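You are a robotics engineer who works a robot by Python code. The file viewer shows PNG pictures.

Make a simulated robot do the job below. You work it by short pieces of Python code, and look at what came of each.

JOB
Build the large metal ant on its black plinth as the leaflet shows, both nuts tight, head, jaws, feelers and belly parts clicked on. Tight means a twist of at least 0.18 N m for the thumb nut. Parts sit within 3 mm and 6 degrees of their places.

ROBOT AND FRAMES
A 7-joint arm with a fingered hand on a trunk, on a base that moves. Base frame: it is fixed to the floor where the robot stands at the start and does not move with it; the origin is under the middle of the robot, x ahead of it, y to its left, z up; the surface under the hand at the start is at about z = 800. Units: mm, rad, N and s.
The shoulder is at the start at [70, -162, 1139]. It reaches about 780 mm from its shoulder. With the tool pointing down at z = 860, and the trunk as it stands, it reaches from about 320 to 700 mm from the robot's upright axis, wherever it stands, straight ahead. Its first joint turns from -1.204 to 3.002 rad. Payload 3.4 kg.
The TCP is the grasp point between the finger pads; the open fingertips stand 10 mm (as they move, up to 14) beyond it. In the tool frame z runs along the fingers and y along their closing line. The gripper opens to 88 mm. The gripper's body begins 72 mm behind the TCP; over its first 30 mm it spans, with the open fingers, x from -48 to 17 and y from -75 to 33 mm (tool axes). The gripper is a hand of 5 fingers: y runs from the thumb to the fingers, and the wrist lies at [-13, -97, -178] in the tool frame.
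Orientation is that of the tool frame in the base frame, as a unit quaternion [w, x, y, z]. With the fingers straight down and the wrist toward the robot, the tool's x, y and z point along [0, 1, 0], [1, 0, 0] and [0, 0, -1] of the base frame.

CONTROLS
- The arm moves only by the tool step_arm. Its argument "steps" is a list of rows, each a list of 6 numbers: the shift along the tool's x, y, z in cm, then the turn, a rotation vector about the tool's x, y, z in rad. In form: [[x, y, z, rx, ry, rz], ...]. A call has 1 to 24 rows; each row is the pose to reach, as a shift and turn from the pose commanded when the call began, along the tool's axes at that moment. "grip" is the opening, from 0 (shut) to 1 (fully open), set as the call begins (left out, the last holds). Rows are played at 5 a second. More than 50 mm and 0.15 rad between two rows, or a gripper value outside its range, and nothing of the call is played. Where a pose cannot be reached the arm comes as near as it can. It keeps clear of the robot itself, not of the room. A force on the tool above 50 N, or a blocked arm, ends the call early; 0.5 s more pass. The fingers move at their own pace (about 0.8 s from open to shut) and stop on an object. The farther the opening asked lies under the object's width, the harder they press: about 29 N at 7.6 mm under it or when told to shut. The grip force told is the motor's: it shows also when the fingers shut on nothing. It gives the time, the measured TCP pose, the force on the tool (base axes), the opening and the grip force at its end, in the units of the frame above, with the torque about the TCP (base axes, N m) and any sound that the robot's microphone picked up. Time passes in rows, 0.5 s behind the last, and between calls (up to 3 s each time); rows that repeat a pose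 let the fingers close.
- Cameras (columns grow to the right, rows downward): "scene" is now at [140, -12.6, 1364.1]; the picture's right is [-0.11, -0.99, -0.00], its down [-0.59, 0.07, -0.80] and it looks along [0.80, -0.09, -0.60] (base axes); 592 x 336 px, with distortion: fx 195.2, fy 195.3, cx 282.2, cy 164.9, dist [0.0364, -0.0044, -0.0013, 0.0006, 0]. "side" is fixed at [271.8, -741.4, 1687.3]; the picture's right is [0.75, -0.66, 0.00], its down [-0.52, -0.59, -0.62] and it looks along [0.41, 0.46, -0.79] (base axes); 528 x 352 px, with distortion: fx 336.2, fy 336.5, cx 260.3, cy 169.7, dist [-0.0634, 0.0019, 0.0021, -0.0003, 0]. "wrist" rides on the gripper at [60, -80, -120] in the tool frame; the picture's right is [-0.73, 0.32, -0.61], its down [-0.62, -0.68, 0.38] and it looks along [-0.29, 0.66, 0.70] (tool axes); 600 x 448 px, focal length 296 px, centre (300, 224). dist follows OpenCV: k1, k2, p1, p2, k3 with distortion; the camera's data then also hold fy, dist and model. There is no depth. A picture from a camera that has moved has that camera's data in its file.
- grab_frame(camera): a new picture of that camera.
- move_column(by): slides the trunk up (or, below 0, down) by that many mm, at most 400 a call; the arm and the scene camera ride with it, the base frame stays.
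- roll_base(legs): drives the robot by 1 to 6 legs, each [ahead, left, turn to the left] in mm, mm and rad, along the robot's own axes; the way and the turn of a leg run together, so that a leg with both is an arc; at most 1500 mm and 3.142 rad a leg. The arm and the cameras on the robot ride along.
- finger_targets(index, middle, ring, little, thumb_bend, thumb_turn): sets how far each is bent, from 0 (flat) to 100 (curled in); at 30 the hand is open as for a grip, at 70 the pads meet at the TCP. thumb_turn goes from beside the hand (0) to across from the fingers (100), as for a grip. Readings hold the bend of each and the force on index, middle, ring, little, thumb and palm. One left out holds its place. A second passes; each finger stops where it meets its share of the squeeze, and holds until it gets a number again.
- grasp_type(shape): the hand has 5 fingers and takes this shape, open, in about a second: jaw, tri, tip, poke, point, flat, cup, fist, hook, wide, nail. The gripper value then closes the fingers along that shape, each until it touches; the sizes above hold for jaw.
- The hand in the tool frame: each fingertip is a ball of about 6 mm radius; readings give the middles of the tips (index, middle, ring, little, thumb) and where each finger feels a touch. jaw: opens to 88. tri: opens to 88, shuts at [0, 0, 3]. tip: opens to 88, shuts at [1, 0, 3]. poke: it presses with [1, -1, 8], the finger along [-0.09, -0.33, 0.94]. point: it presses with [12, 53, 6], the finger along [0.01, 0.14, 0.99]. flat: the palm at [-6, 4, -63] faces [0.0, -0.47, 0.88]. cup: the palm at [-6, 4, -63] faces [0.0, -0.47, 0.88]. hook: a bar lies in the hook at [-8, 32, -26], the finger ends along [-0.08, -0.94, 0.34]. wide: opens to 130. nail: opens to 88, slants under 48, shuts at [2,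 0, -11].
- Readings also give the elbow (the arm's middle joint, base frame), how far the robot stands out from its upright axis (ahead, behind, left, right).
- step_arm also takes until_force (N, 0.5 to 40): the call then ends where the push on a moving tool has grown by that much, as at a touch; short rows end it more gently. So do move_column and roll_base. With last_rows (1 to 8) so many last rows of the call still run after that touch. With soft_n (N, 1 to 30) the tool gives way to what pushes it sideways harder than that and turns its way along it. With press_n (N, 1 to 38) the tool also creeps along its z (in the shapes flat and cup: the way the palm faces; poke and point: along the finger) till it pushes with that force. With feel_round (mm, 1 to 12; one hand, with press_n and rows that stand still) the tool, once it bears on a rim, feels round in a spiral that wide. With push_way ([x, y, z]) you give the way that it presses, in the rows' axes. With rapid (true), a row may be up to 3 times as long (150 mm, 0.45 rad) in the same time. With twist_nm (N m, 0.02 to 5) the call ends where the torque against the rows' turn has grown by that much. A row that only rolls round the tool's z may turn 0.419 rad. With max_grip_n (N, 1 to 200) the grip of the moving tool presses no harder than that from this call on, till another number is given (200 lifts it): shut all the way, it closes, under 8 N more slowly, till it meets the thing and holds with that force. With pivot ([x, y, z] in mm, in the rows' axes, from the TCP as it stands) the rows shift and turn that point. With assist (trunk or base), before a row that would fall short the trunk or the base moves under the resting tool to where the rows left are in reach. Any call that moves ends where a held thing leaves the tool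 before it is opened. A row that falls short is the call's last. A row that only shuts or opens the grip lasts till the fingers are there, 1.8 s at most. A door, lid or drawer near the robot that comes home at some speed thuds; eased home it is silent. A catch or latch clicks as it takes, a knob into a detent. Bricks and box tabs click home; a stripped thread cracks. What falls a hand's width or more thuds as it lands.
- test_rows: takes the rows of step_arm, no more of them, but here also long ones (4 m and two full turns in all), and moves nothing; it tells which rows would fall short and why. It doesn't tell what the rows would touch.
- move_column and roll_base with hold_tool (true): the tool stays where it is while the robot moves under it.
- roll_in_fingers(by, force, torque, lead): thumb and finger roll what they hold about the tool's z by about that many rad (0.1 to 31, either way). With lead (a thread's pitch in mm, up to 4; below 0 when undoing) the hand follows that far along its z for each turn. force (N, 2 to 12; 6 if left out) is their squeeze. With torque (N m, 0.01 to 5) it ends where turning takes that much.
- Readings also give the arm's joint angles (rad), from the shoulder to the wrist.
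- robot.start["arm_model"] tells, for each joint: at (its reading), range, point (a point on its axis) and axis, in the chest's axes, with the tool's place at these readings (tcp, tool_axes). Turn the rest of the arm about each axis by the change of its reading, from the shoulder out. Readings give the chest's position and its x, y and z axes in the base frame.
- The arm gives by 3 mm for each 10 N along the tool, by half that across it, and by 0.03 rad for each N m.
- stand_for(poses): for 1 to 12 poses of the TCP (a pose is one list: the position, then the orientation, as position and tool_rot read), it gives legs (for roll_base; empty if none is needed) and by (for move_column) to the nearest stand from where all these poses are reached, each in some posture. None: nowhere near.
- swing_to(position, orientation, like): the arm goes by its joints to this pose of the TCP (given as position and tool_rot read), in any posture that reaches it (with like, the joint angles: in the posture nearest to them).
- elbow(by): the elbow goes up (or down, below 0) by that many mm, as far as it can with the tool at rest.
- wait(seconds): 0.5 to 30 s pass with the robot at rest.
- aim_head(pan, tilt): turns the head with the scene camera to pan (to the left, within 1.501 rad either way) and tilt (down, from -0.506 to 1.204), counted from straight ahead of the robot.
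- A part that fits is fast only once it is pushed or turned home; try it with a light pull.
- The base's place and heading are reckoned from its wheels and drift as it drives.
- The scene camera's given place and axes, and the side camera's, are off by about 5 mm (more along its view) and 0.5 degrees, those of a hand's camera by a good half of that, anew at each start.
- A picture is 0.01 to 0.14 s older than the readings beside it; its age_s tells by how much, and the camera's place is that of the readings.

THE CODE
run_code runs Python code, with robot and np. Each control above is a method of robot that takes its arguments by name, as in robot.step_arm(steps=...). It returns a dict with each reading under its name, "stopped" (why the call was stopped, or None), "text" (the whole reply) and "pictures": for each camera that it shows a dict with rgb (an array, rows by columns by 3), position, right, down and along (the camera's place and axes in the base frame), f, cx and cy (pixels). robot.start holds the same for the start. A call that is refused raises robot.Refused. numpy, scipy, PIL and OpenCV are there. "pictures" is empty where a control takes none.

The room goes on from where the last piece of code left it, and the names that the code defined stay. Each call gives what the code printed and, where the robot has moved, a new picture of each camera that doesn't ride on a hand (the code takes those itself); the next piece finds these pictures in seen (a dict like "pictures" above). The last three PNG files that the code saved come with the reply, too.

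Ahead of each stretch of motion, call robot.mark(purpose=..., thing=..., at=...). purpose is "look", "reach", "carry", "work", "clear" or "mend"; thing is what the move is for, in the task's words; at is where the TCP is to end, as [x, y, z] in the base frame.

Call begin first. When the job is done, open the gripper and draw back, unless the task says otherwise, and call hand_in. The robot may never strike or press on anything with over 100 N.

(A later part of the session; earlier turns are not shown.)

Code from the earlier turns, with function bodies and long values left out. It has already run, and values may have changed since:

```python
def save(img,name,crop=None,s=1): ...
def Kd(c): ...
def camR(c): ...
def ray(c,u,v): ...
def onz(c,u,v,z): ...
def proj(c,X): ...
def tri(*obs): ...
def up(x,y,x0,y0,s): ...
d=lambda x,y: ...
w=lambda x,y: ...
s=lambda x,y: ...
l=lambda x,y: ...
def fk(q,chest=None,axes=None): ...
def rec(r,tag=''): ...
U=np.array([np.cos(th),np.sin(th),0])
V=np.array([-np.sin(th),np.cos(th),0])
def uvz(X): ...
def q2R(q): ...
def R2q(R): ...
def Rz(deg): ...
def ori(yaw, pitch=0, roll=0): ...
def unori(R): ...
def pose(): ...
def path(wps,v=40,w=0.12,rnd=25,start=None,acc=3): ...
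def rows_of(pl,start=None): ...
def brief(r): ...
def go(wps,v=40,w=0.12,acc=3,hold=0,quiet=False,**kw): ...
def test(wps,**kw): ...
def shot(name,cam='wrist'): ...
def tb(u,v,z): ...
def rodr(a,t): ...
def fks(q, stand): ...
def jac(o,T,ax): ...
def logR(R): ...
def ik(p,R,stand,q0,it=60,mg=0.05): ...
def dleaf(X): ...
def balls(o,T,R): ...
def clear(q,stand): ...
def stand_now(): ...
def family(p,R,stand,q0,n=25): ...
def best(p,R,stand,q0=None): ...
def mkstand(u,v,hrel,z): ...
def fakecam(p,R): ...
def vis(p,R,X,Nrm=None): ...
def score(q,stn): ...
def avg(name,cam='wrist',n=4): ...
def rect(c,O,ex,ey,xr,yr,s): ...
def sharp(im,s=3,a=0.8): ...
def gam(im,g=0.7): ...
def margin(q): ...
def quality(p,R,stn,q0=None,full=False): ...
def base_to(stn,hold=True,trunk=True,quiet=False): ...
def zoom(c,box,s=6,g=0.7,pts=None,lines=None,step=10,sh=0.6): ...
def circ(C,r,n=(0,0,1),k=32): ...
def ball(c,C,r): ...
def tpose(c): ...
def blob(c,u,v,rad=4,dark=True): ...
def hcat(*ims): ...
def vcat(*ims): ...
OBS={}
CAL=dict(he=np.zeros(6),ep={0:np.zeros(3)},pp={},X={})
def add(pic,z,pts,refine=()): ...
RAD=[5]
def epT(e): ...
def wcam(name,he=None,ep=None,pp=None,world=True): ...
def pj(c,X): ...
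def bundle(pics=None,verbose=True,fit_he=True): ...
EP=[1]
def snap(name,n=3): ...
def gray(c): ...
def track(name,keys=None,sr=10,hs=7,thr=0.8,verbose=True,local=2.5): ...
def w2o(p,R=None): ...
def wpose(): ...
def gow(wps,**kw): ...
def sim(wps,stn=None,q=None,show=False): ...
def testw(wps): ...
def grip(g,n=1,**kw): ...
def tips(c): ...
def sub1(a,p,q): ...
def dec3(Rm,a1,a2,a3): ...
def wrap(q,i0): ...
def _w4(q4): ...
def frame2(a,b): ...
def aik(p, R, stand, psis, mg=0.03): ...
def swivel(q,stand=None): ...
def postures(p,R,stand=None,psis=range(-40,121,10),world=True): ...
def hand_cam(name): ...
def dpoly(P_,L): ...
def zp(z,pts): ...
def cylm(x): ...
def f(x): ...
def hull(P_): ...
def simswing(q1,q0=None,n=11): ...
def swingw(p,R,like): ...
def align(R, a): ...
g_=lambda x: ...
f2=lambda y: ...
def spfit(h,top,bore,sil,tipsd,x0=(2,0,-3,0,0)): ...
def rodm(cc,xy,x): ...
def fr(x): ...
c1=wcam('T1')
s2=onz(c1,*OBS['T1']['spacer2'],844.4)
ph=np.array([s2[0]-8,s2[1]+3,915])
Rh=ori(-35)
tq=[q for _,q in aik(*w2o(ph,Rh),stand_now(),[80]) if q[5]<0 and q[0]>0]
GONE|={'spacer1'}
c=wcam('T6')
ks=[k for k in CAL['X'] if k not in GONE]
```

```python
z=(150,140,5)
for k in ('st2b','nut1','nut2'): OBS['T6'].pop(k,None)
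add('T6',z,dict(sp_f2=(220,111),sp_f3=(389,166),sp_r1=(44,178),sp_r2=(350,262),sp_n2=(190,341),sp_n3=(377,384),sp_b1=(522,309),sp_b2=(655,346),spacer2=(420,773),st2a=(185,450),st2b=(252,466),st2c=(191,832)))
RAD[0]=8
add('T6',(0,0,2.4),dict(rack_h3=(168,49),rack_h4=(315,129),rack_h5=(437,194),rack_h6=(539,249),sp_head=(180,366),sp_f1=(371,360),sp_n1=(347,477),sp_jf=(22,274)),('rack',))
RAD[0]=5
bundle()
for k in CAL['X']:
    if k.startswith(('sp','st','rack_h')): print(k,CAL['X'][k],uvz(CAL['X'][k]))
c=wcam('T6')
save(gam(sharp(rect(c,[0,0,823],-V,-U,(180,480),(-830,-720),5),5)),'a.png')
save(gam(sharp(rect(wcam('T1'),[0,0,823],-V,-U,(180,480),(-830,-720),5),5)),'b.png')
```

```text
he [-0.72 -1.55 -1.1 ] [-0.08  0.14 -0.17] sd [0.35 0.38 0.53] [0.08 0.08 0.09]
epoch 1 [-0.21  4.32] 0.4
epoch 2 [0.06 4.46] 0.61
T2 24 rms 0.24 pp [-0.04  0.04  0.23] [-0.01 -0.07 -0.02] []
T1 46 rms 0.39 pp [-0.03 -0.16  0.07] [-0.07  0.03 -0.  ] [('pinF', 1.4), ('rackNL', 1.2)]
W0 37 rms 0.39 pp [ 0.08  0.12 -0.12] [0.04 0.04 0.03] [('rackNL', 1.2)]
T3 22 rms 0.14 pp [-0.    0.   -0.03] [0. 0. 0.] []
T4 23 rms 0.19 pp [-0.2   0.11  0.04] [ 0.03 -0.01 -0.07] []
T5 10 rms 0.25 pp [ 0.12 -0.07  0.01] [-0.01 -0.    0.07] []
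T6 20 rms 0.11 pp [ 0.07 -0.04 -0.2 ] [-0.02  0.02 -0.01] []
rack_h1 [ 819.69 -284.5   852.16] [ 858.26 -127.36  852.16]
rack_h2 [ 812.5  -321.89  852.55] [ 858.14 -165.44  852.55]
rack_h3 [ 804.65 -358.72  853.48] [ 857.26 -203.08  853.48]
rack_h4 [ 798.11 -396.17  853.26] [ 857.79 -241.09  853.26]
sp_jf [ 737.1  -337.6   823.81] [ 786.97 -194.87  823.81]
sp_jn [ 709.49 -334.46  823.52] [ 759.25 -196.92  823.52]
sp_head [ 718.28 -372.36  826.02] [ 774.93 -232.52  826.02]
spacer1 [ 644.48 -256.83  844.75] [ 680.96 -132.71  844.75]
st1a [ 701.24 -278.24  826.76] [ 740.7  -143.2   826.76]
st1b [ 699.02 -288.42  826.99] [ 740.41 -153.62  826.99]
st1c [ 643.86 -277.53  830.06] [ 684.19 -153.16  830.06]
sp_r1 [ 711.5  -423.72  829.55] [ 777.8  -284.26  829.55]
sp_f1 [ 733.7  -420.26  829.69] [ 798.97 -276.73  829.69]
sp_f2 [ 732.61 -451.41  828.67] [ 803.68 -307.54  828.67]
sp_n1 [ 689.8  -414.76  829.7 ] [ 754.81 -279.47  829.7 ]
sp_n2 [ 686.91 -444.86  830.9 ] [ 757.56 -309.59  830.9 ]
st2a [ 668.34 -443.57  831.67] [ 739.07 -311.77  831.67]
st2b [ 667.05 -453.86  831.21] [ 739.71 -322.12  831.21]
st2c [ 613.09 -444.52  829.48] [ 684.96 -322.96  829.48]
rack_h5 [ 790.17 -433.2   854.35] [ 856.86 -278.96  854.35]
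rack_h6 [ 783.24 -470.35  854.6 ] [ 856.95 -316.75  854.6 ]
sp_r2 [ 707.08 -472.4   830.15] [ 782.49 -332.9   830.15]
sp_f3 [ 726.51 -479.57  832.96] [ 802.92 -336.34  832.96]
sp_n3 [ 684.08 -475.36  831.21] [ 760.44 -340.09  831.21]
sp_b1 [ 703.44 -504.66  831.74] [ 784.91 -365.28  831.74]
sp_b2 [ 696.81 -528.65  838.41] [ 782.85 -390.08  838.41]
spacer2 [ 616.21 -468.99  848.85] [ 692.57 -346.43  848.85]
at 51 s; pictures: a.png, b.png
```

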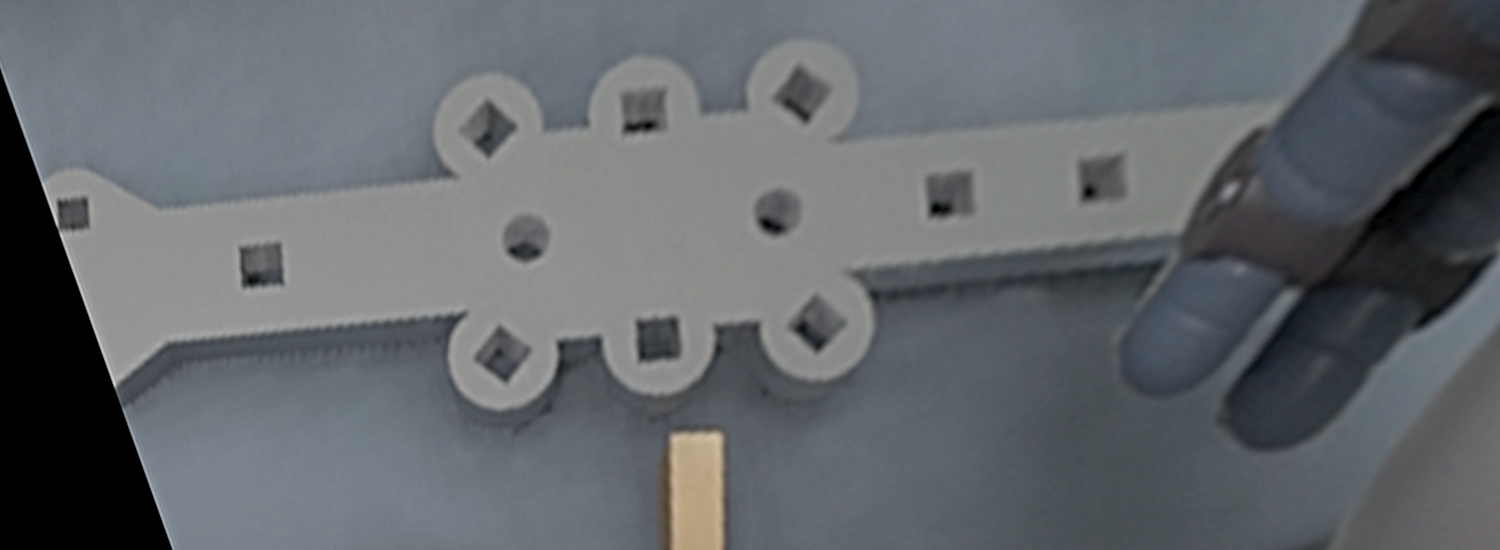

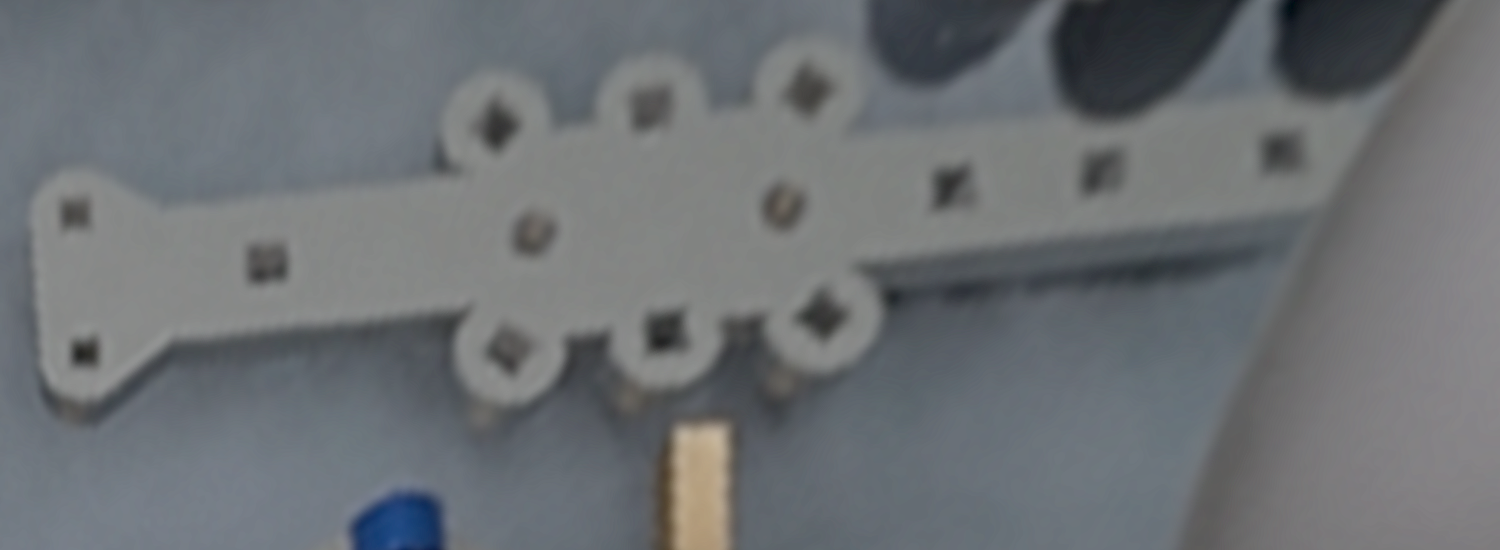

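```python
src=open('lib6.py').read()
src=src[src.index('def bundle'):].replace("(pp/np.array([.25,.25,.25,.001,.001,.001])).ravel(),","(pp/PPS).ravel(),cons(lambda k:X[idx[k]],idx),")
src+=r'''
PPS=np.array([.5,.5,.5,.002,.002,.002])
EQZ=[['rack_h%d'%i for i in range(1,7)],['spacer1','spacer2'],['nut1','nut2'],['pinF','pinN'],['st1a','st1b','st1c','st2a','st2b','st2c'],['rod1t','rod2t'],['rod1b','rod2b']]
EQS=[.15,.2,.3,.3,.7,.15,.3]
DIST=[('rod1t','rod2t',48,.2)]
VERT=[('rod1t','rod1b'),('rod2t','rod2b')]
def cons(X,idx):
    o=[]
    for g,s in zip(EQZ,EQS):
        z=[X(k)[2] for k in g if k in idx]
        if len(z)>1: o+=list((np.array(z)-np.mean(z))/s)
    rk=[X('rack_h%d'%i) for i in range(1,7) if 'rack_h%d'%i in idx]
    if len(rk)==6: o+=list((np.diff(np.array(rk)[:,:2],2,axis=0)/.15).ravel())
    for a,b,d,s in DIST:
        if a in idx and b in idx: o.append((np.linalg.norm(X(a)-X(b))-d)/s)
    for a,b in VERT:
        if a in idx and b in idx: o+=list((X(a)-X(b))[:2]/.3)
    return np.array(o)
'''
open('lib12.py','w').write(src); exec(src)
add('P5',(140,220,5),dict(rod1t=(565,358),rod2t=(636,809),rod2b=(301,860)))
add('P1',(235-859/9,370,9),dict(rod2t=(1127,180)));OBS['P1']['rod1b']=np.array([199.5,329.]);OBS['P1']['rod2b']=np.array([204.2,398.5])
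add('W0',(40,20,6),dict(rod1t=(186,82),rod2t=(426,257)))
add('P4',(200,225,6),dict(rod1t=(806,118),rod1b=(232,432)))
bundle()
for k in CAL['X']:
    if k.startswith(('sp','st','rack_h','rod','nut','pin','tray')): print(k,CAL['X'][k],uvz(CAL['X'][k]))
```

```text
he [-0.54 -1.64 -0.95] [-0.03  0.21 -0.04] sd [0.44 0.47 0.59] [0.1  0.11 0.09]
epoch 1 [-0.02  4.25] 0.38
epoch 2 [0.21 4.31] 0.65
T2 24 rms 0.23 pp [-0.01  0.06  0.27] [-0.01 -0.11 -0.05] []
T1 46 rms 0.39 pp [-0.13 -0.12  0.08] [-0.06  0.06  0.02] [('pinF', 1.3), ('rackNL', 1.1)]
W0 39 rms 0.41 pp [ 0.14  0.05 -0.12] [0.04 0.08 0.03] [('rackNL', 1.1), ('st2c', 1.0)]
T3 22 rms 0.16 pp [-0.    0.   -0.06] [ 0.02 -0.01  0.  ] []
T4 23 rms 0.16 pp [-0.36  0.31  0.16] [ 0.08 -0.04 -0.16] []
T5 10 rms 0.33 pp [ 0.21 -0.16  0.58] [-0.02 -0.03  0.12] []
T6 20 rms 0.12 pp [ 0.15 -0.19 -0.46] [-0.02  0.06  0.02] []
P5 3 rms 0.37 pp [ 0.12 -0.37  0.17] [-0.   -0.04 -0.03] []
P1 3 rms 0.32 pp [-0.48  0.   -0.35] [-0.01  0.05  0.01] []
P4 2 rms 0.4 pp [ 0.3   0.43 -0.26] [ 0.05 -0.07 -0.  ] []
rack_h1 [ 818.94 -284.3   853.68] [ 857.49 -127.3   853.68]
rack_h2 [ 812.07 -321.65  853.69] [ 857.67 -165.29  853.69]
rack_h3 [ 805.21 -359.01  853.66] [ 857.86 -203.26  853.66]
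rack_h4 [ 798.37 -396.36  853.66] [ 858.08 -241.24  853.66]
sp_jf [ 737.84 -337.83  823.69] [ 787.74 -194.97  823.69]
sp_jn [ 709.94 -334.48  823.68] [ 759.7  -196.85  823.68]
sp_head [ 718.89 -372.6   825.93] [ 775.57 -232.64  825.93]
spacer1 [ 645.01 -256.72  844.81] [ 681.46 -132.5   844.81]
pinF [ 609.34 -271.2   858.08] [ 649.09 -153.36  858.08]
pinN [ 587.66 -267.5   857.97] [ 627.11 -153.74  857.97]
st1a [ 701.04 -277.77  828.21] [ 740.43 -142.78  828.21]
st1b [ 698.92 -287.98  828.24] [ 740.24 -153.21  828.24]
st1c [ 644.69 -277.67  829.22] [ 685.04 -153.14  829.22]
trayFL [ 852.84 -260.99  811.67] [886.47 -98.11 811.67]
nut1 [ 809.11 -330.22  828.84] [ 856.35 -174.25  828.84]
nut2 [ 801.59 -377.37  828.92] [ 857.72 -221.99  828.92]
sp_r1 [ 712.6  -424.14  828.76] [ 778.95 -284.46  828.76]
sp_f1 [ 734.21 -420.44  829.74] [ 799.5  -276.82  829.74]
sp_f2 [ 732.97 -451.5   828.86] [ 804.05 -307.56  828.86]
sp_n1 [ 690.87 -415.16  828.82] [ 755.94 -279.66  828.82]
sp_n2 [ 688.07 -445.43  829.82] [ 758.81 -309.94  829.82]
st2a [ 670.26 -444.8   828.88] [ 741.19 -312.62  828.88]
st2b [ 668.76 -455.04  828.79] [ 741.62 -322.96  828.79]
st2c [ 613.89 -444.94  828.61] [ 685.82 -323.22  828.61]
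rod1b [693.25  22.42 810.87] [677.04 150.74 810.87]
rod2b [699.95 -24.91 811.18] [692.41 105.48 811.18]
rack_h5 [ 791.56 -433.72  853.68] [ 858.32 -279.21  853.68]
rack_h6 [ 784.76 -471.08  853.69] [ 858.58 -317.18  853.69]
sp_r2 [ 708.28 -473.06  829.17] [ 783.8  -333.34  829.17]
sp_f3 [ 727.6  -480.14  832.26] [ 804.1  -336.7   832.26]
sp_n3 [ 685.32 -476.16  829.95] [ 761.81 -340.64  829.95]
sp_b1 [ 705.04 -505.91  830.08] [ 786.72 -366.21  830.08]
sp_b2 [ 698.85 -530.69  836.01] [ 785.23 -391.71  836.01]
spacer2 [ 617.75 -471.18  844.85] [ 694.49 -348.29  844.85]
rod1t [693.2   22.3  894.44] [677.   150.61 894.44]
rod2t [700.3  -25.06 894.46] [692.77 105.4  894.46]
at 51 s; pictures: none, as the robot has not moved
```

```python
lib=r'''
ERR=[np.zeros(3)]
def gow(wps,fix=None,**kw):
    Re,te=epT(CAL['ep'][EP[0]]);p0,_=pose()
    W_=[(Re.T@(np.array(w[0],float)-te),None if w[1] is None else Re.T@w[1],*w[2:]) for w in wps]
    tgt=W_[-1][0].copy()
    if fix is None: fix=0.6 if np.linalg.norm(tgt-p0)>40 else 0.
    cor=fix*ERR[0];W_[-1]=(tgt+cor,*W_[-1][1:])
    q=kw.pop('quiet',False);r=go(W_,quiet=True,**kw);p1,_=pose()
    if r['stopped'] or 'press_n' in kw or 'soft_n' in kw: ERR[0]=np.zeros(3)
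    else: ERR[0]=np.clip(ERR[0]+p1-tgt-cor,-2,2)
    if not q:
        brief(r);p,R=wpose();qq=np.array(r['joint angles']);print('   world',p,unori(R),'err',p1-tgt,'psi',round(swivel(qq)),'clear',round(clear(qq,stand_now())))
    return r
def brief(r):
    print('t',r['time_s'],'F',r['force'],'T',r['ft_torque'],'w',r['gripper_width'],'ff',r['finger_force'],r['finger forces'],'q',r['joint angles'])
    known=('time_s','position','tool_rot','force:','ft_torque','gripper_width','finger_force','shape','bend','finger forces','fingertips','joint angles','elbow','trunk travel','robot x','stands out','chest ','head pan','joints allow')
    for ln in r['text'].split('\n'):
        if not ln.startswith(known): print('   >',ln)
'''
open('lib13.py','w').write(lib); exec(lib)
ERR[0]=pose()[0]-w2o(ph)
s2=CAL['X']['spacer2'].copy();R=ori(-35);g=np.array([s2[0],s2[1],835.])-R@[0,0.5,0]
r=gow([(g+[0,0,30],R,20),(g,R,12)],grip=0.33)
c=snap('G2a')
save(zoom(c,(230,220,350,340),6,g=0.5,lines=tips(c)+[pj(c,circ(s2,8.72)),pj(c,circ(s2-[0,0,30],8.72))]),'a.png')
p,R=wpose();print('spacer in tool',R.T@(s2-p),r['fingertips'])
```

```text
t 53.3 F [-0.2, -0.1, 0.1] T [0.01, 0.0, -0.02] w 29.5 ff 0.1 [0.1, 0.1, 0.0, 0.1, 0.1, 0.0] q [2.035, 2.227, -2.344, 1.026, 0.99, -0.576, 0.848]
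   world [ 617.41 -471.37  834.8 ] [-35.    -0.36  -0.2 ] err [ 0.06 -0.48 -0.2 ] psi 77 clear 199
spacer in tool [  0.32   0.11 -10.05] [[6.8, 21.1, 2.5], [-7.1, 19.9, 3.0], [-20.3, -5.9, -46.3], [-31.5, -6.6, -52.0], [-0.5, -20.9, 1.8]]
at 53 s; pictures: scene, side, a.png
```

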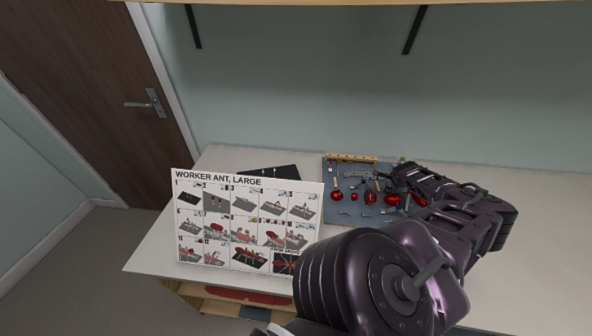

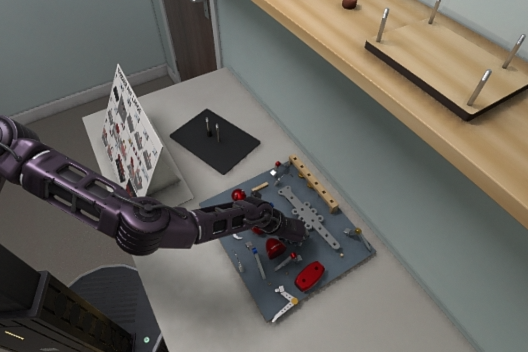

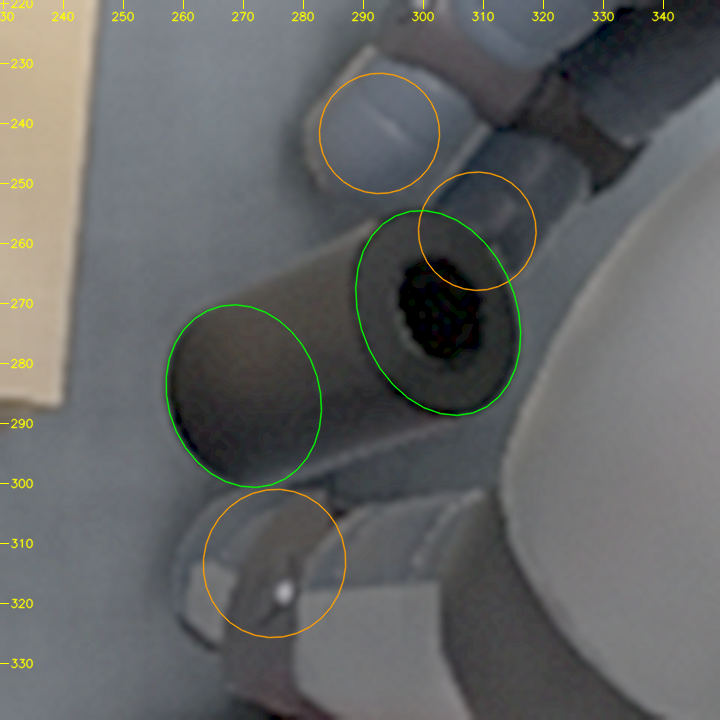

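```python
r=grip(0,n=4,max_grip_n=4)
c=snap('G2b')
save(zoom(c,(230,220,350,340),6,g=0.5,lines=tips(c)+[pj(c,circ(s2,8.72)),pj(c,circ(s2-[0,0,30],8.72))]),'a.png')
ROD1=CAL['X']['rod1t'].copy();ROD2=CAL['X']['rod2t'].copy()
p,R=wpose()
wps=[(p+[0,0,30],R,12),(p+[5,10,90],R),([690,-120,945],ori(20)),(ROD2+[0,0,35],ori(28))]
q=sim(wps,show=False);print(swivel(q))
postures(ROD2+[0,0,-55],ori(28),psis=range(40,91,10))
```

```text
t 55.3 F [-0.1, 0.3, 0.5] T [-0.02, 0.0, 0.0] w 10.4 ff 4.1 [2.2, 1.3, 0.0, 0.0, 3.5, 0.0] q [2.035, 2.229, -2.342, 1.028, 0.99, -0.576, 0.85]
   > mean force: [0.11, 0.18, 0.14]
   > touch: [[6.4, 5.4, 3.2], [-4.5, 5.3, 3.0], -, -, [0.8, -8.9, 2.0]]
   tips [[8.3, 10.5, 3.3], [-6.9, 9.1, 2.4], [-20.9, -5.6, -52.2], [-30.5, -5.7, -55.8], [0.1, -13.8, 3.4]]
sim ok True clear min 73 end 75 margin 0.21 elbow z max 1221 q end [ 1.73  1.51 -2.2   1.47  1.18 -0.55  0.71] rows 18
68.24710848101549
  psi 50 [ 1.37  1.33 -2.18  1.27  0.99 -0.25  1.06] clear 39 margin 0.39 elbow [ 496. -110. 1196.]
  psi 50 [ 1.37  1.33 -2.18  1.27 -2.15  0.25 -2.09] clear 39 margin 0.39 elbow [ 496. -110. 1196.]
  psi 60 [ 0.96  1.36 -1.64  1.27  1.05 -0.34  0.86] clear 31 margin 0.93 elbow [ 490. -126. 1177.]
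  psi 60 [ 0.96  1.36 -1.64  1.27 -2.09  0.34 -2.29] clear 30 margin 0.72 elbow [ 490. -126. 1177.]
  psi 70 [ 0.53  1.34 -1.07  1.27  1.05 -0.44  0.71] clear 21 margin 0.97 elbow [ 483. -139. 1156.]
  psi 70 [ 0.53  1.34 -1.07  1.27 -2.09  0.44 -2.43] clear 21 margin 0.57 elbow [ 483. -139. 1156.]
  psi 80 [ 0.25  1.28 -0.65  1.27  1.02 -0.53  0.59] clear 11 margin 0.88 elbow [ 474. -147. 1135.]
  psi 80 [ 0.25  1.28 -0.65  1.27 -2.12  0.53 -2.55] clear 11 margin 0.45 elbow [ 474. -147. 1135.]
  psi 90 [ 0.11  1.2  -0.37  1.27  0.98 -0.63  0.48] clear 0 margin 0.79 elbow [ 464. -152. 1112.]
  psi 90 [ 0.11  1.2  -0.37  1.27 -2.16  0.63 -2.66] clear 0 margin 0.34 elbow [ 464. -152. 1112.]
at 55 s; pictures: scene, side, a.png
```

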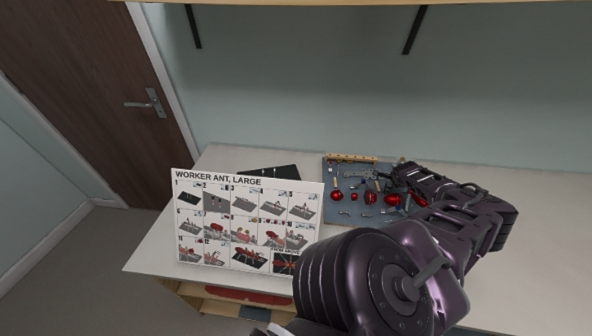

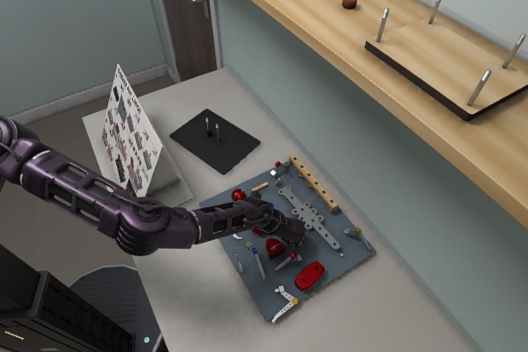

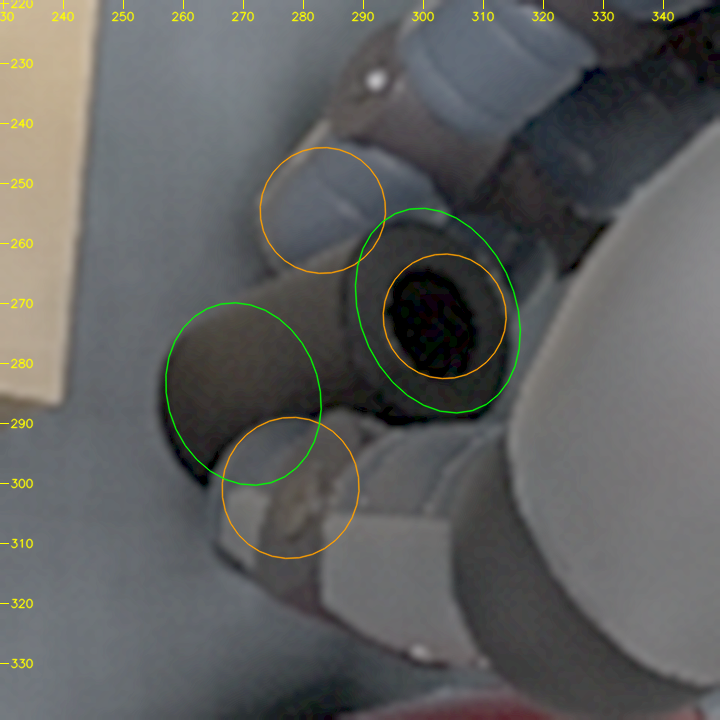

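```python
robot.mark(purpose="carry",thing="second spacer",at=[700,-25,845])
GONE|={'spacer2'}
wps=[(p+[0,0,30],R,12),(p+[5,10,90],R),([690,-120,945],ori(22)),(ROD2+[0,0,32],ori(32))]
r=gow(wps,v=35)
c=snap('P6',n=5);h=hand_cam('P6');print(r['fingertips'])
def rodl(c,P): return hull(np.r_[pj(c,circ(P,4.16)),pj(c,circ(P-[0,0,11.8],4.16))])
save(zoom(c,(220,235,325,335),9,g=0.45,lines=[rodl(c,ROD2)]),'a.png')
save(zoom(c,(100,150,350,400),4,g=0.5,lines=[rodl(c,ROD2),rodl(c,ROD1)]),'b.png')
```

```text
t 60.4 F [-0.4, 0.3, -0.5] T [-0.01, -0.03, -0.01] w 9.7 ff 4.3 [2.2, 1.4, 0.0, 0.1, 3.6, 0.0] q [1.679, 1.552, -2.128, 1.501, 1.21, -0.538, 0.611]
   > touch: [[7.5, 6.4, 3.3], [-5.4, 4.8, 2.8], -, -, [2.0, -9.9, 2.7]]
   world [699.5  -26.02 929.  ] [31.82  0.21 -0.14] err [-0.81 -0.95  2.54] psi 69 clear 72
[[7.2, 10.5, 4.1], [-6.9, 9.1, 2.4], [-20.9, -5.6, -52.2], [-30.8, -5.2, -56.9], [0.1, -13.8, 3.4]]
at 60 s; pictures: scene, side, a.png, b.png
```

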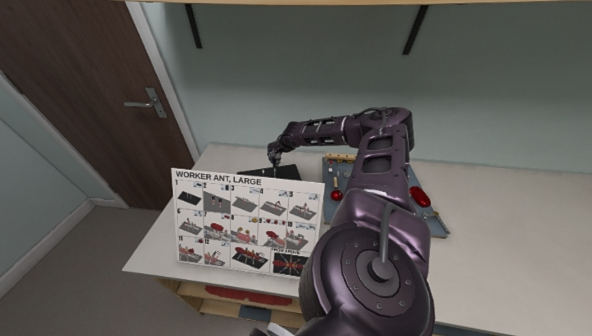

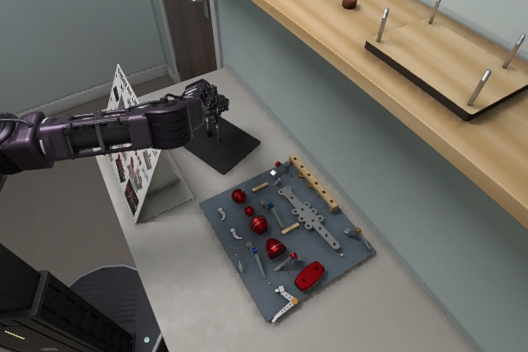

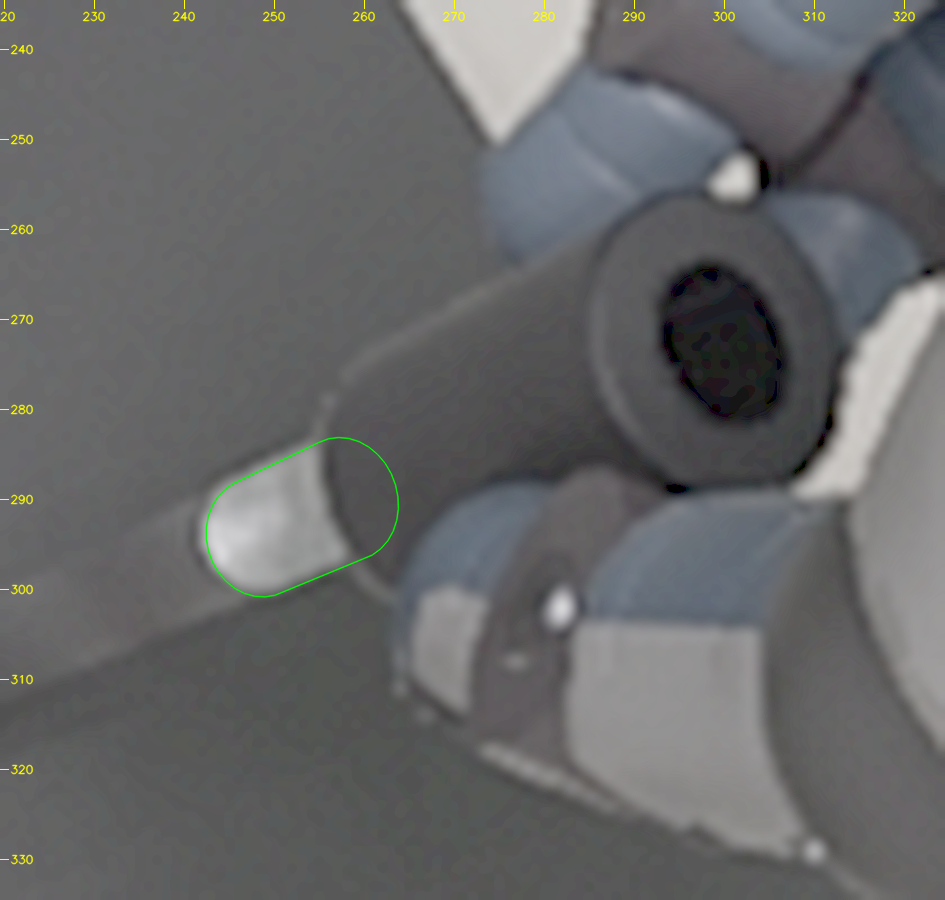

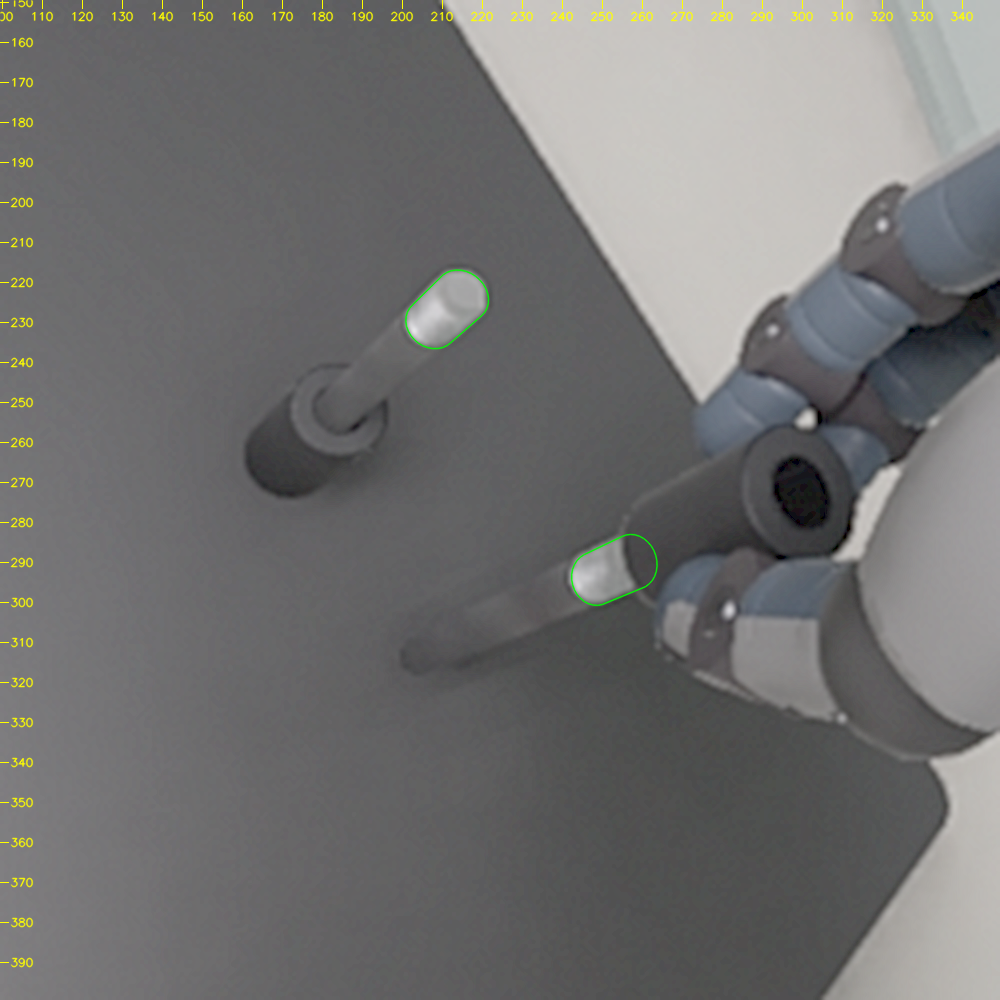

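```python
z=(220,235,9)
top=zp(z,[(592,320),(605,250),(650,202),(700,193),(770,215),(820,280),(840,370),(825,440),(790,484),(665,475),(615,410)])
bore=zp(z,[(662,330),(680,280),(715,262),(760,290),(785,360),(770,412),(735,422),(685,385)])
sil=zp(z,[(560,248),(460,308),(370,365),(335,410),(325,470),(335,525),(352,558),(385,596)])
ft=r['fingertips']
tp_,ax,L=spfit(h,top,bore,sil,[(ft[1],13.5,1.0),(ft[0],13.3,1.0),(ft[4],12.7,1.0)],x0=(1,-1,-10,0,0))
bot=tp_+30*ax;p,R=wpose();print(p+R@bot)
Rp=align(R,ax);pt=np.r_[ROD2[:2],898.5]-Rp@bot;print(pt,unori(Rp))
r=gow([(pt,Rp,5)],fix=0.5)
c=snap('P7');p,R=wpose();print('bottom',p+R@bot-ROD2,'axis',R@ax)
save(zoom(c,(220,235,325,335),8,g=0.45,lines=L+[rodl(c,ROD2)]),'a.png')
```

```text
top [ 1.25 -1.04 -9.21] tilt [-1.81 -0.03] bottom [ 0.3  -1.05 20.78] res 0.96 sd [0.26 0.36 0.51 0.01 0.01] [-0.72 -0.11  0.08]
[698.54 -26.32 908.22]
[701.69 -25.32 919.26] [31.82  0.03  1.81]
t 61.6 F [0.0, -1.2, 0.2] T [0.02, -0.01, 0.01] w 9.7 ff 3.8 [2.3, 1.4, 0.0, 0.0, 3.6, 0.0] q [1.651, 1.532, -2.142, 1.456, 1.299, -0.476, 0.553]
   > touch: [[6.5, 6.3, 3.3], [-5.0, 5.1, 2.1], -, -, [2.5, -8.7, 2.9]]
   world [700.99 -25.5  918.6 ] [32.08 -0.03  1.69] err [-0.69 -0.18 -0.66] psi 67 clear 71
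bottom [-0.69 -0.24  3.37] axis [ 0. -0. -1.]
at 62 s; pictures: scene, side, a.png
```

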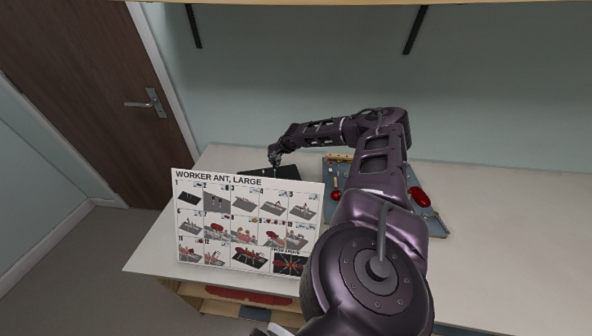

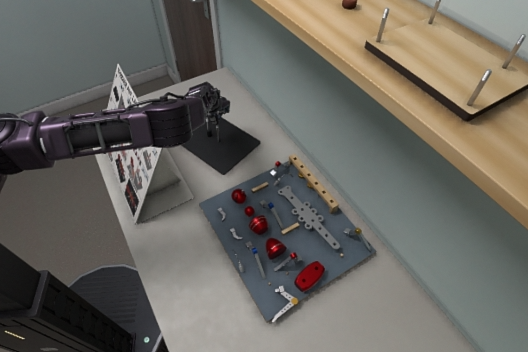

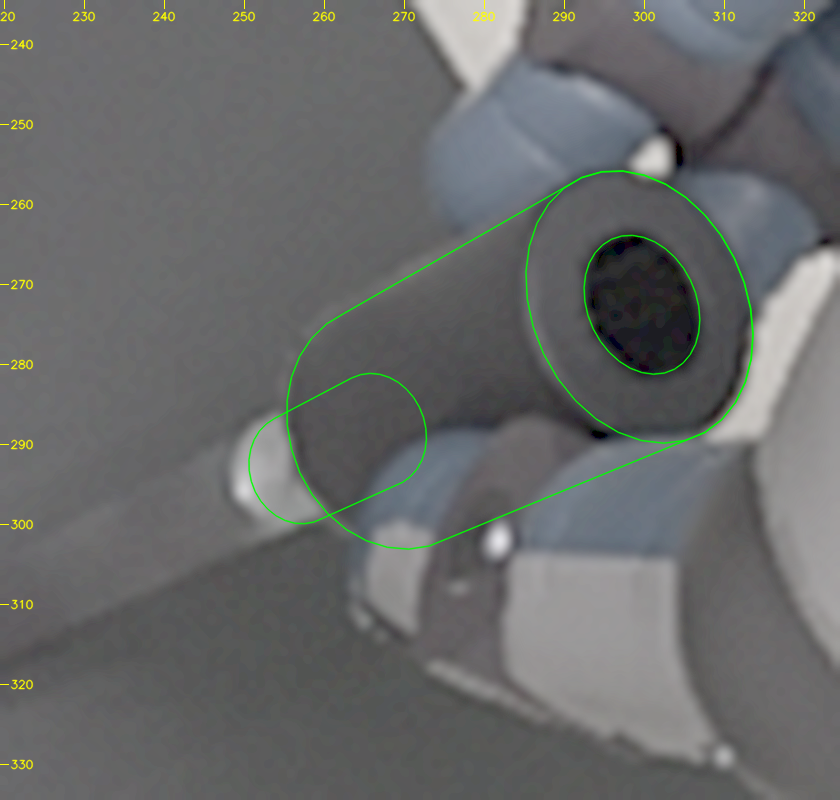

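```python
p,R=wpose();d_=np.array([0.3,0.3,0])
r=gow([(p+d_+[0,0,-9],R,2.5),(np.r_[p[:2]+d_[:2]+[0,0.5],846],R,5)],acc=1,until_force=3.5,fix=0)
c=snap('P8');p,R=wpose();print('bottom',p+R@bot,r['fingertips'])
save(zoom(c,(200,215,345,345),6,g=0.45,lines=L+[rodl(c,ROD2)]),'a.png')
```

```text
t 65.8 F [0.9, -1.0, 1.0] T [-0.02, 0.0, -0.01] w 10.9 ff 4.0 [2.5, 1.4, 0.0, 0.1, 4.0, 0.0] q [1.401, 1.381, -2.175, 1.297, 1.241, -0.218, 0.731]
   > touch: [[6.7, 6.5, 3.5], [-5.3, 4.6, 3.5], -, -, [1.4, -8.6, 1.9]]
   world [703.37 -23.08 847.4 ] [32.08 -0.03  1.69] err [2.09 1.6  1.4 ] psi 52 clear 43
bottom [701.98 -22.87 826.64] [[8.4, 10.7, 4.9], [-7.7, 8.3, 3.1], [-20.9, -5.6, -52.2], [-30.8, -5.2, -56.9], [1.1, -13.6, 2.2]]
at 66 s; pictures: scene, side, a.png
```

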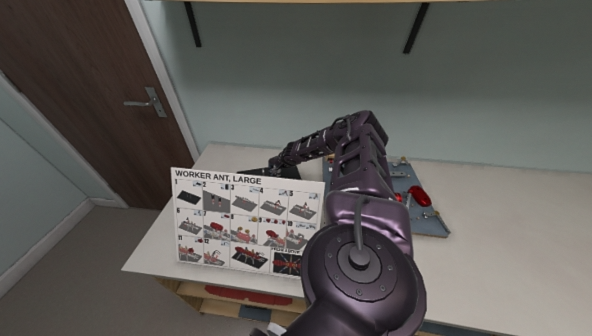

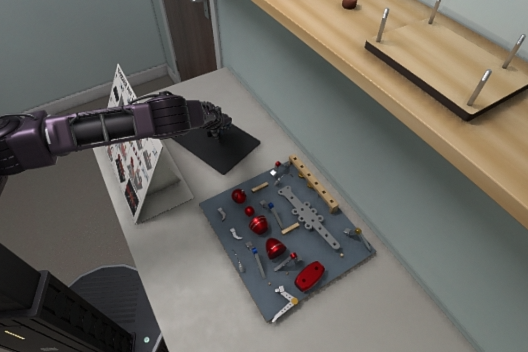

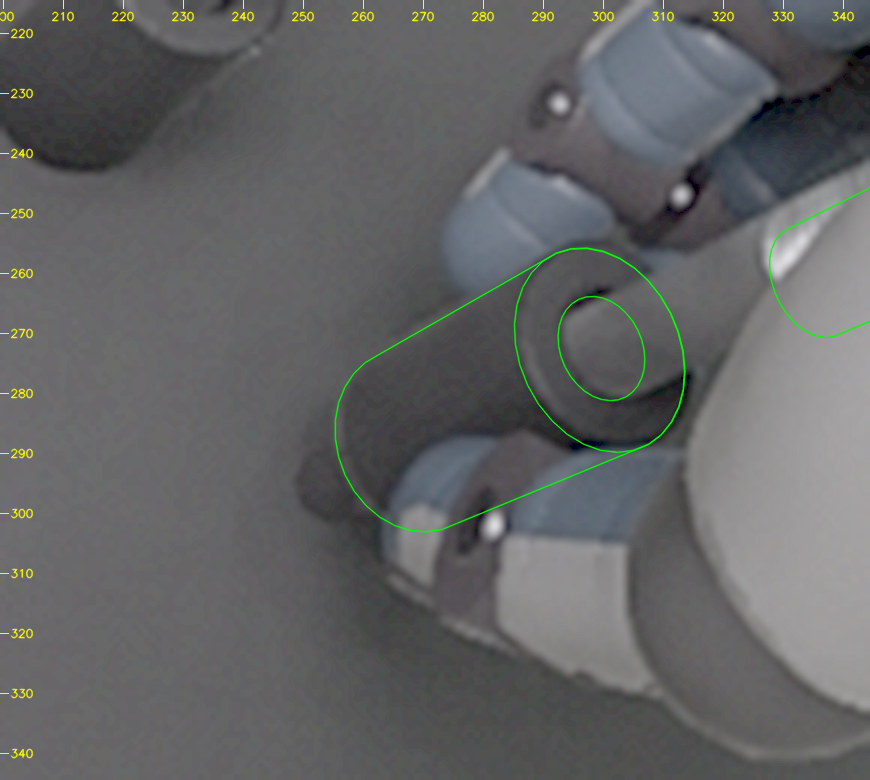

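```python
robot.mark(purpose="clear",thing="second spacer",at=[701,-25,930])
r=grip(0.33)
p,R=wpose()
r=gow([(np.r_[p[:2]+[-1.5,-1.5],925],R,25)])
c=snap('P9')
save(zoom(c,(100,150,350,400),4,g=0.5,lines=[rodl(c,ROD2),rodl(c,ROD1)]+[pj(c,circ(np.r_[k[:2],841],8.72)) for k in (ROD1,ROD2)]),'a.png')
for k in ('sp_jf','sp_jn','sp_head','sp_r1','sp_r2','sp_f1','sp_f2','sp_f3','sp_n1','sp_n2','sp_n3','sp_b1','sp_b2'): print(k,CAL['X'][k])
```

```text
t 67.2 F [-0.6, 0.0, -0.1] T [0.0, 0.02, -0.02] w 29.3 ff 0.1 [0.0, 0.0, 0.0, 0.1, 0.1, 0.1] q [1.401, 1.381, -2.175, 1.297, 1.241, -0.218, 0.733]
   > mean force: [0.39, -0.46, -0.12]
   tips [[7.8, 21.4, 3.8], [-8.3, 20.9, 3.0], [-20.7, -4.6, -47.7], [-30.2, -7.3, -52.5], [1.0, -22.6, 2.5]]
t 68.9 F [0.3, -0.6, -0.1] T [0.0, 0.02, 0.0] w 29.3 ff 0.0 [0.1, 0.0, 0.0, 0.1, 0.0, 0.0] q [1.581, 1.55, -2.032, 1.478, 1.288, -0.515, 0.545]
   world [698.99 -25.33 924.7 ] [32.08 -0.03  1.69] err [-2.78 -1.22 -0.3 ] psi 69 clear 71
sp_jf [ 737.84 -337.83  823.69]
sp_jn [ 709.94 -334.48  823.68]
sp_head [ 718.89 -372.6   825.93]
sp_r1 [ 712.6  -424.14  828.76]
sp_r2 [ 708.28 -473.06  829.17]
sp_f1 [ 734.21 -420.44  829.74]
sp_f2 [ 732.97 -451.5   828.86]
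sp_f3 [ 727.6  -480.14  832.26]
sp_n1 [ 690.87 -415.16  828.82]
sp_n2 [ 688.07 -445.43  829.82]
sp_n3 [ 685.32 -476.16  829.95]
sp_b1 [ 705.04 -505.91  830.08]
sp_b2 [ 698.85 -530.69  836.01]
at 69 s; pictures: scene, side, a.png
```

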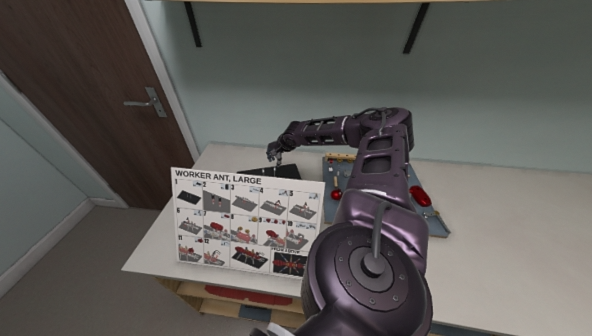

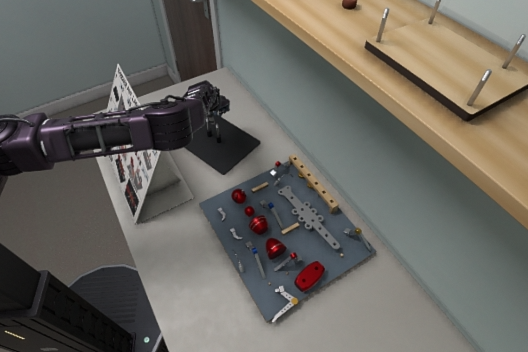

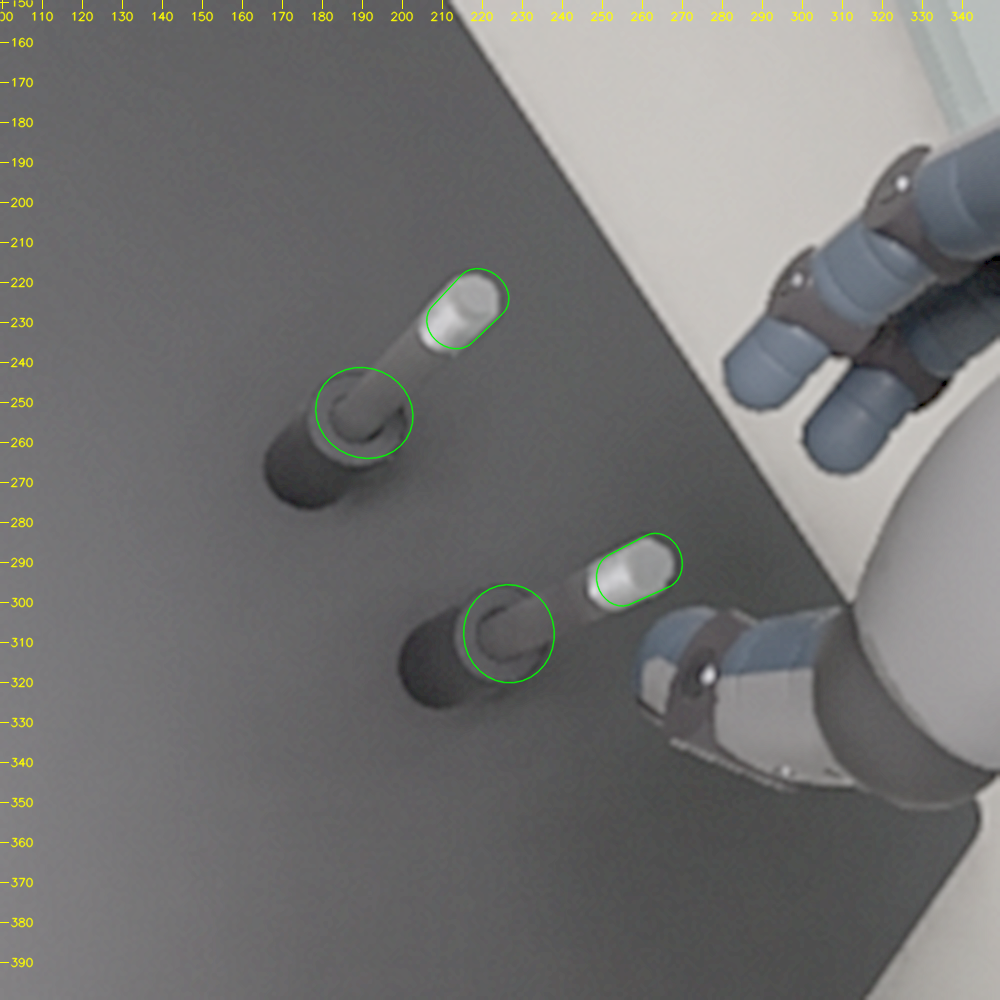

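```python
def bestB(p,R,stn,world=True):
    if world: p,R=w2o(p,R)
    o=[(min(margin(q),.5)+min(clear(q,stn),60)/200,ps,q) for ps,q in aik(p,R,stn,range(-20,131,10))]
    o.sort(key=lambda a:-a[0]);return [(ps,q.round(2).tolist(),round(margin(q),2)) for _,ps,q in o[:2]]
SPc=(CAL['X']['sp_r1']+CAL['X']['sp_r2'])/2
for vv in (-350,-430):
  for zz in (1230,):
    stn=mkstand(20,vv,64,zz);print(vv,zz)
    print('  pick',bestB(SPc-[0,0,1],ori(-6.4),stn))
    for uu,v2 in ((600,-590),(540,-590)):
        print('  down',uu,bestB(tb(uu,v2,812),ori(-89),stn))
        print('  regrip',uu,bestB(tb(uu,v2,812),ori(91),stn))
print(stand_now(),uvz(np.r_[stand_now()[:2],0]))
```

```text
-350 1230
  pick [(50, [0.91, 1.32, -1.71, 0.89, 1.21, -0.4, 1.15], 0.59), (50, [0.91, 1.32, -1.71, 0.89, -1.93, 0.4, -2.0], 0.59)]
  down 600 [(10, [0.13, 1.68, -1.55, 1.47, -1.9, 0.68, -0.42], 0.74), (0, [-0.68, 1.72, -0.89, 1.47, -1.83, 0.56, -0.36], 0.48)]
  regrip 600 []
  down 540 [(0, [-0.21, 1.73, -1.36, 1.72, -2.18, 0.64, -0.01], 0.68), (10, [0.55, 1.74, -1.98, 1.72, -2.18, 0.76, -0.13], 0.59)]
  regrip 540 [(-20, [-0.89, 1.39, -0.99, 0.79, 0.75, 1.33, 0.3], 0.08), (-20, [2.26, 1.75, 2.15, 0.79, 0.75, 1.33, 0.3], 0.08)]
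-430 1230
  pick [(50, [1.13, 1.14, -1.94, 0.78, 1.27, -0.47, 1.2], 0.48), (50, [1.13, 1.14, -1.94, 0.78, -1.88, 0.47, -1.94], 0.48)]
  down 600 [(20, [-0.59, 1.69, -0.68, 1.57, -1.89, 0.87, -0.32], 0.55), (30, [0.54, 1.64, -1.68, 1.57, -1.97, 0.99, -0.38], 0.42)]
  regrip 600 [(10, [-0.81, 1.41, -0.6, 0.75, 0.32, 1.19, 0.63], 0.23), (20, [-0.94, 1.35, -0.3, 0.75, 0.14, 1.17, 0.7], 0.21)]
  down 540 [(20, [-0.1, 1.7, -1.19, 1.82, -2.1, 0.94, -0.07], 0.47), (10, [-0.73, 1.78, -0.69, 1.82, -2.07, 0.81, 0.03], 0.42)]
  regrip 540 [(80, [2.07, 2.33, -2.36, 1.18, 2.08, -1.21, -1.91], 0.2), (80, [2.07, 2.33, -2.36, 1.18, -1.06, 1.21, 1.23], 0.2)]
[   7.2  -54.5   53.4 1227.4] [ 17.19 -52.22   0.  ]
at 69 s; pictures: none, as the robot has not moved
```

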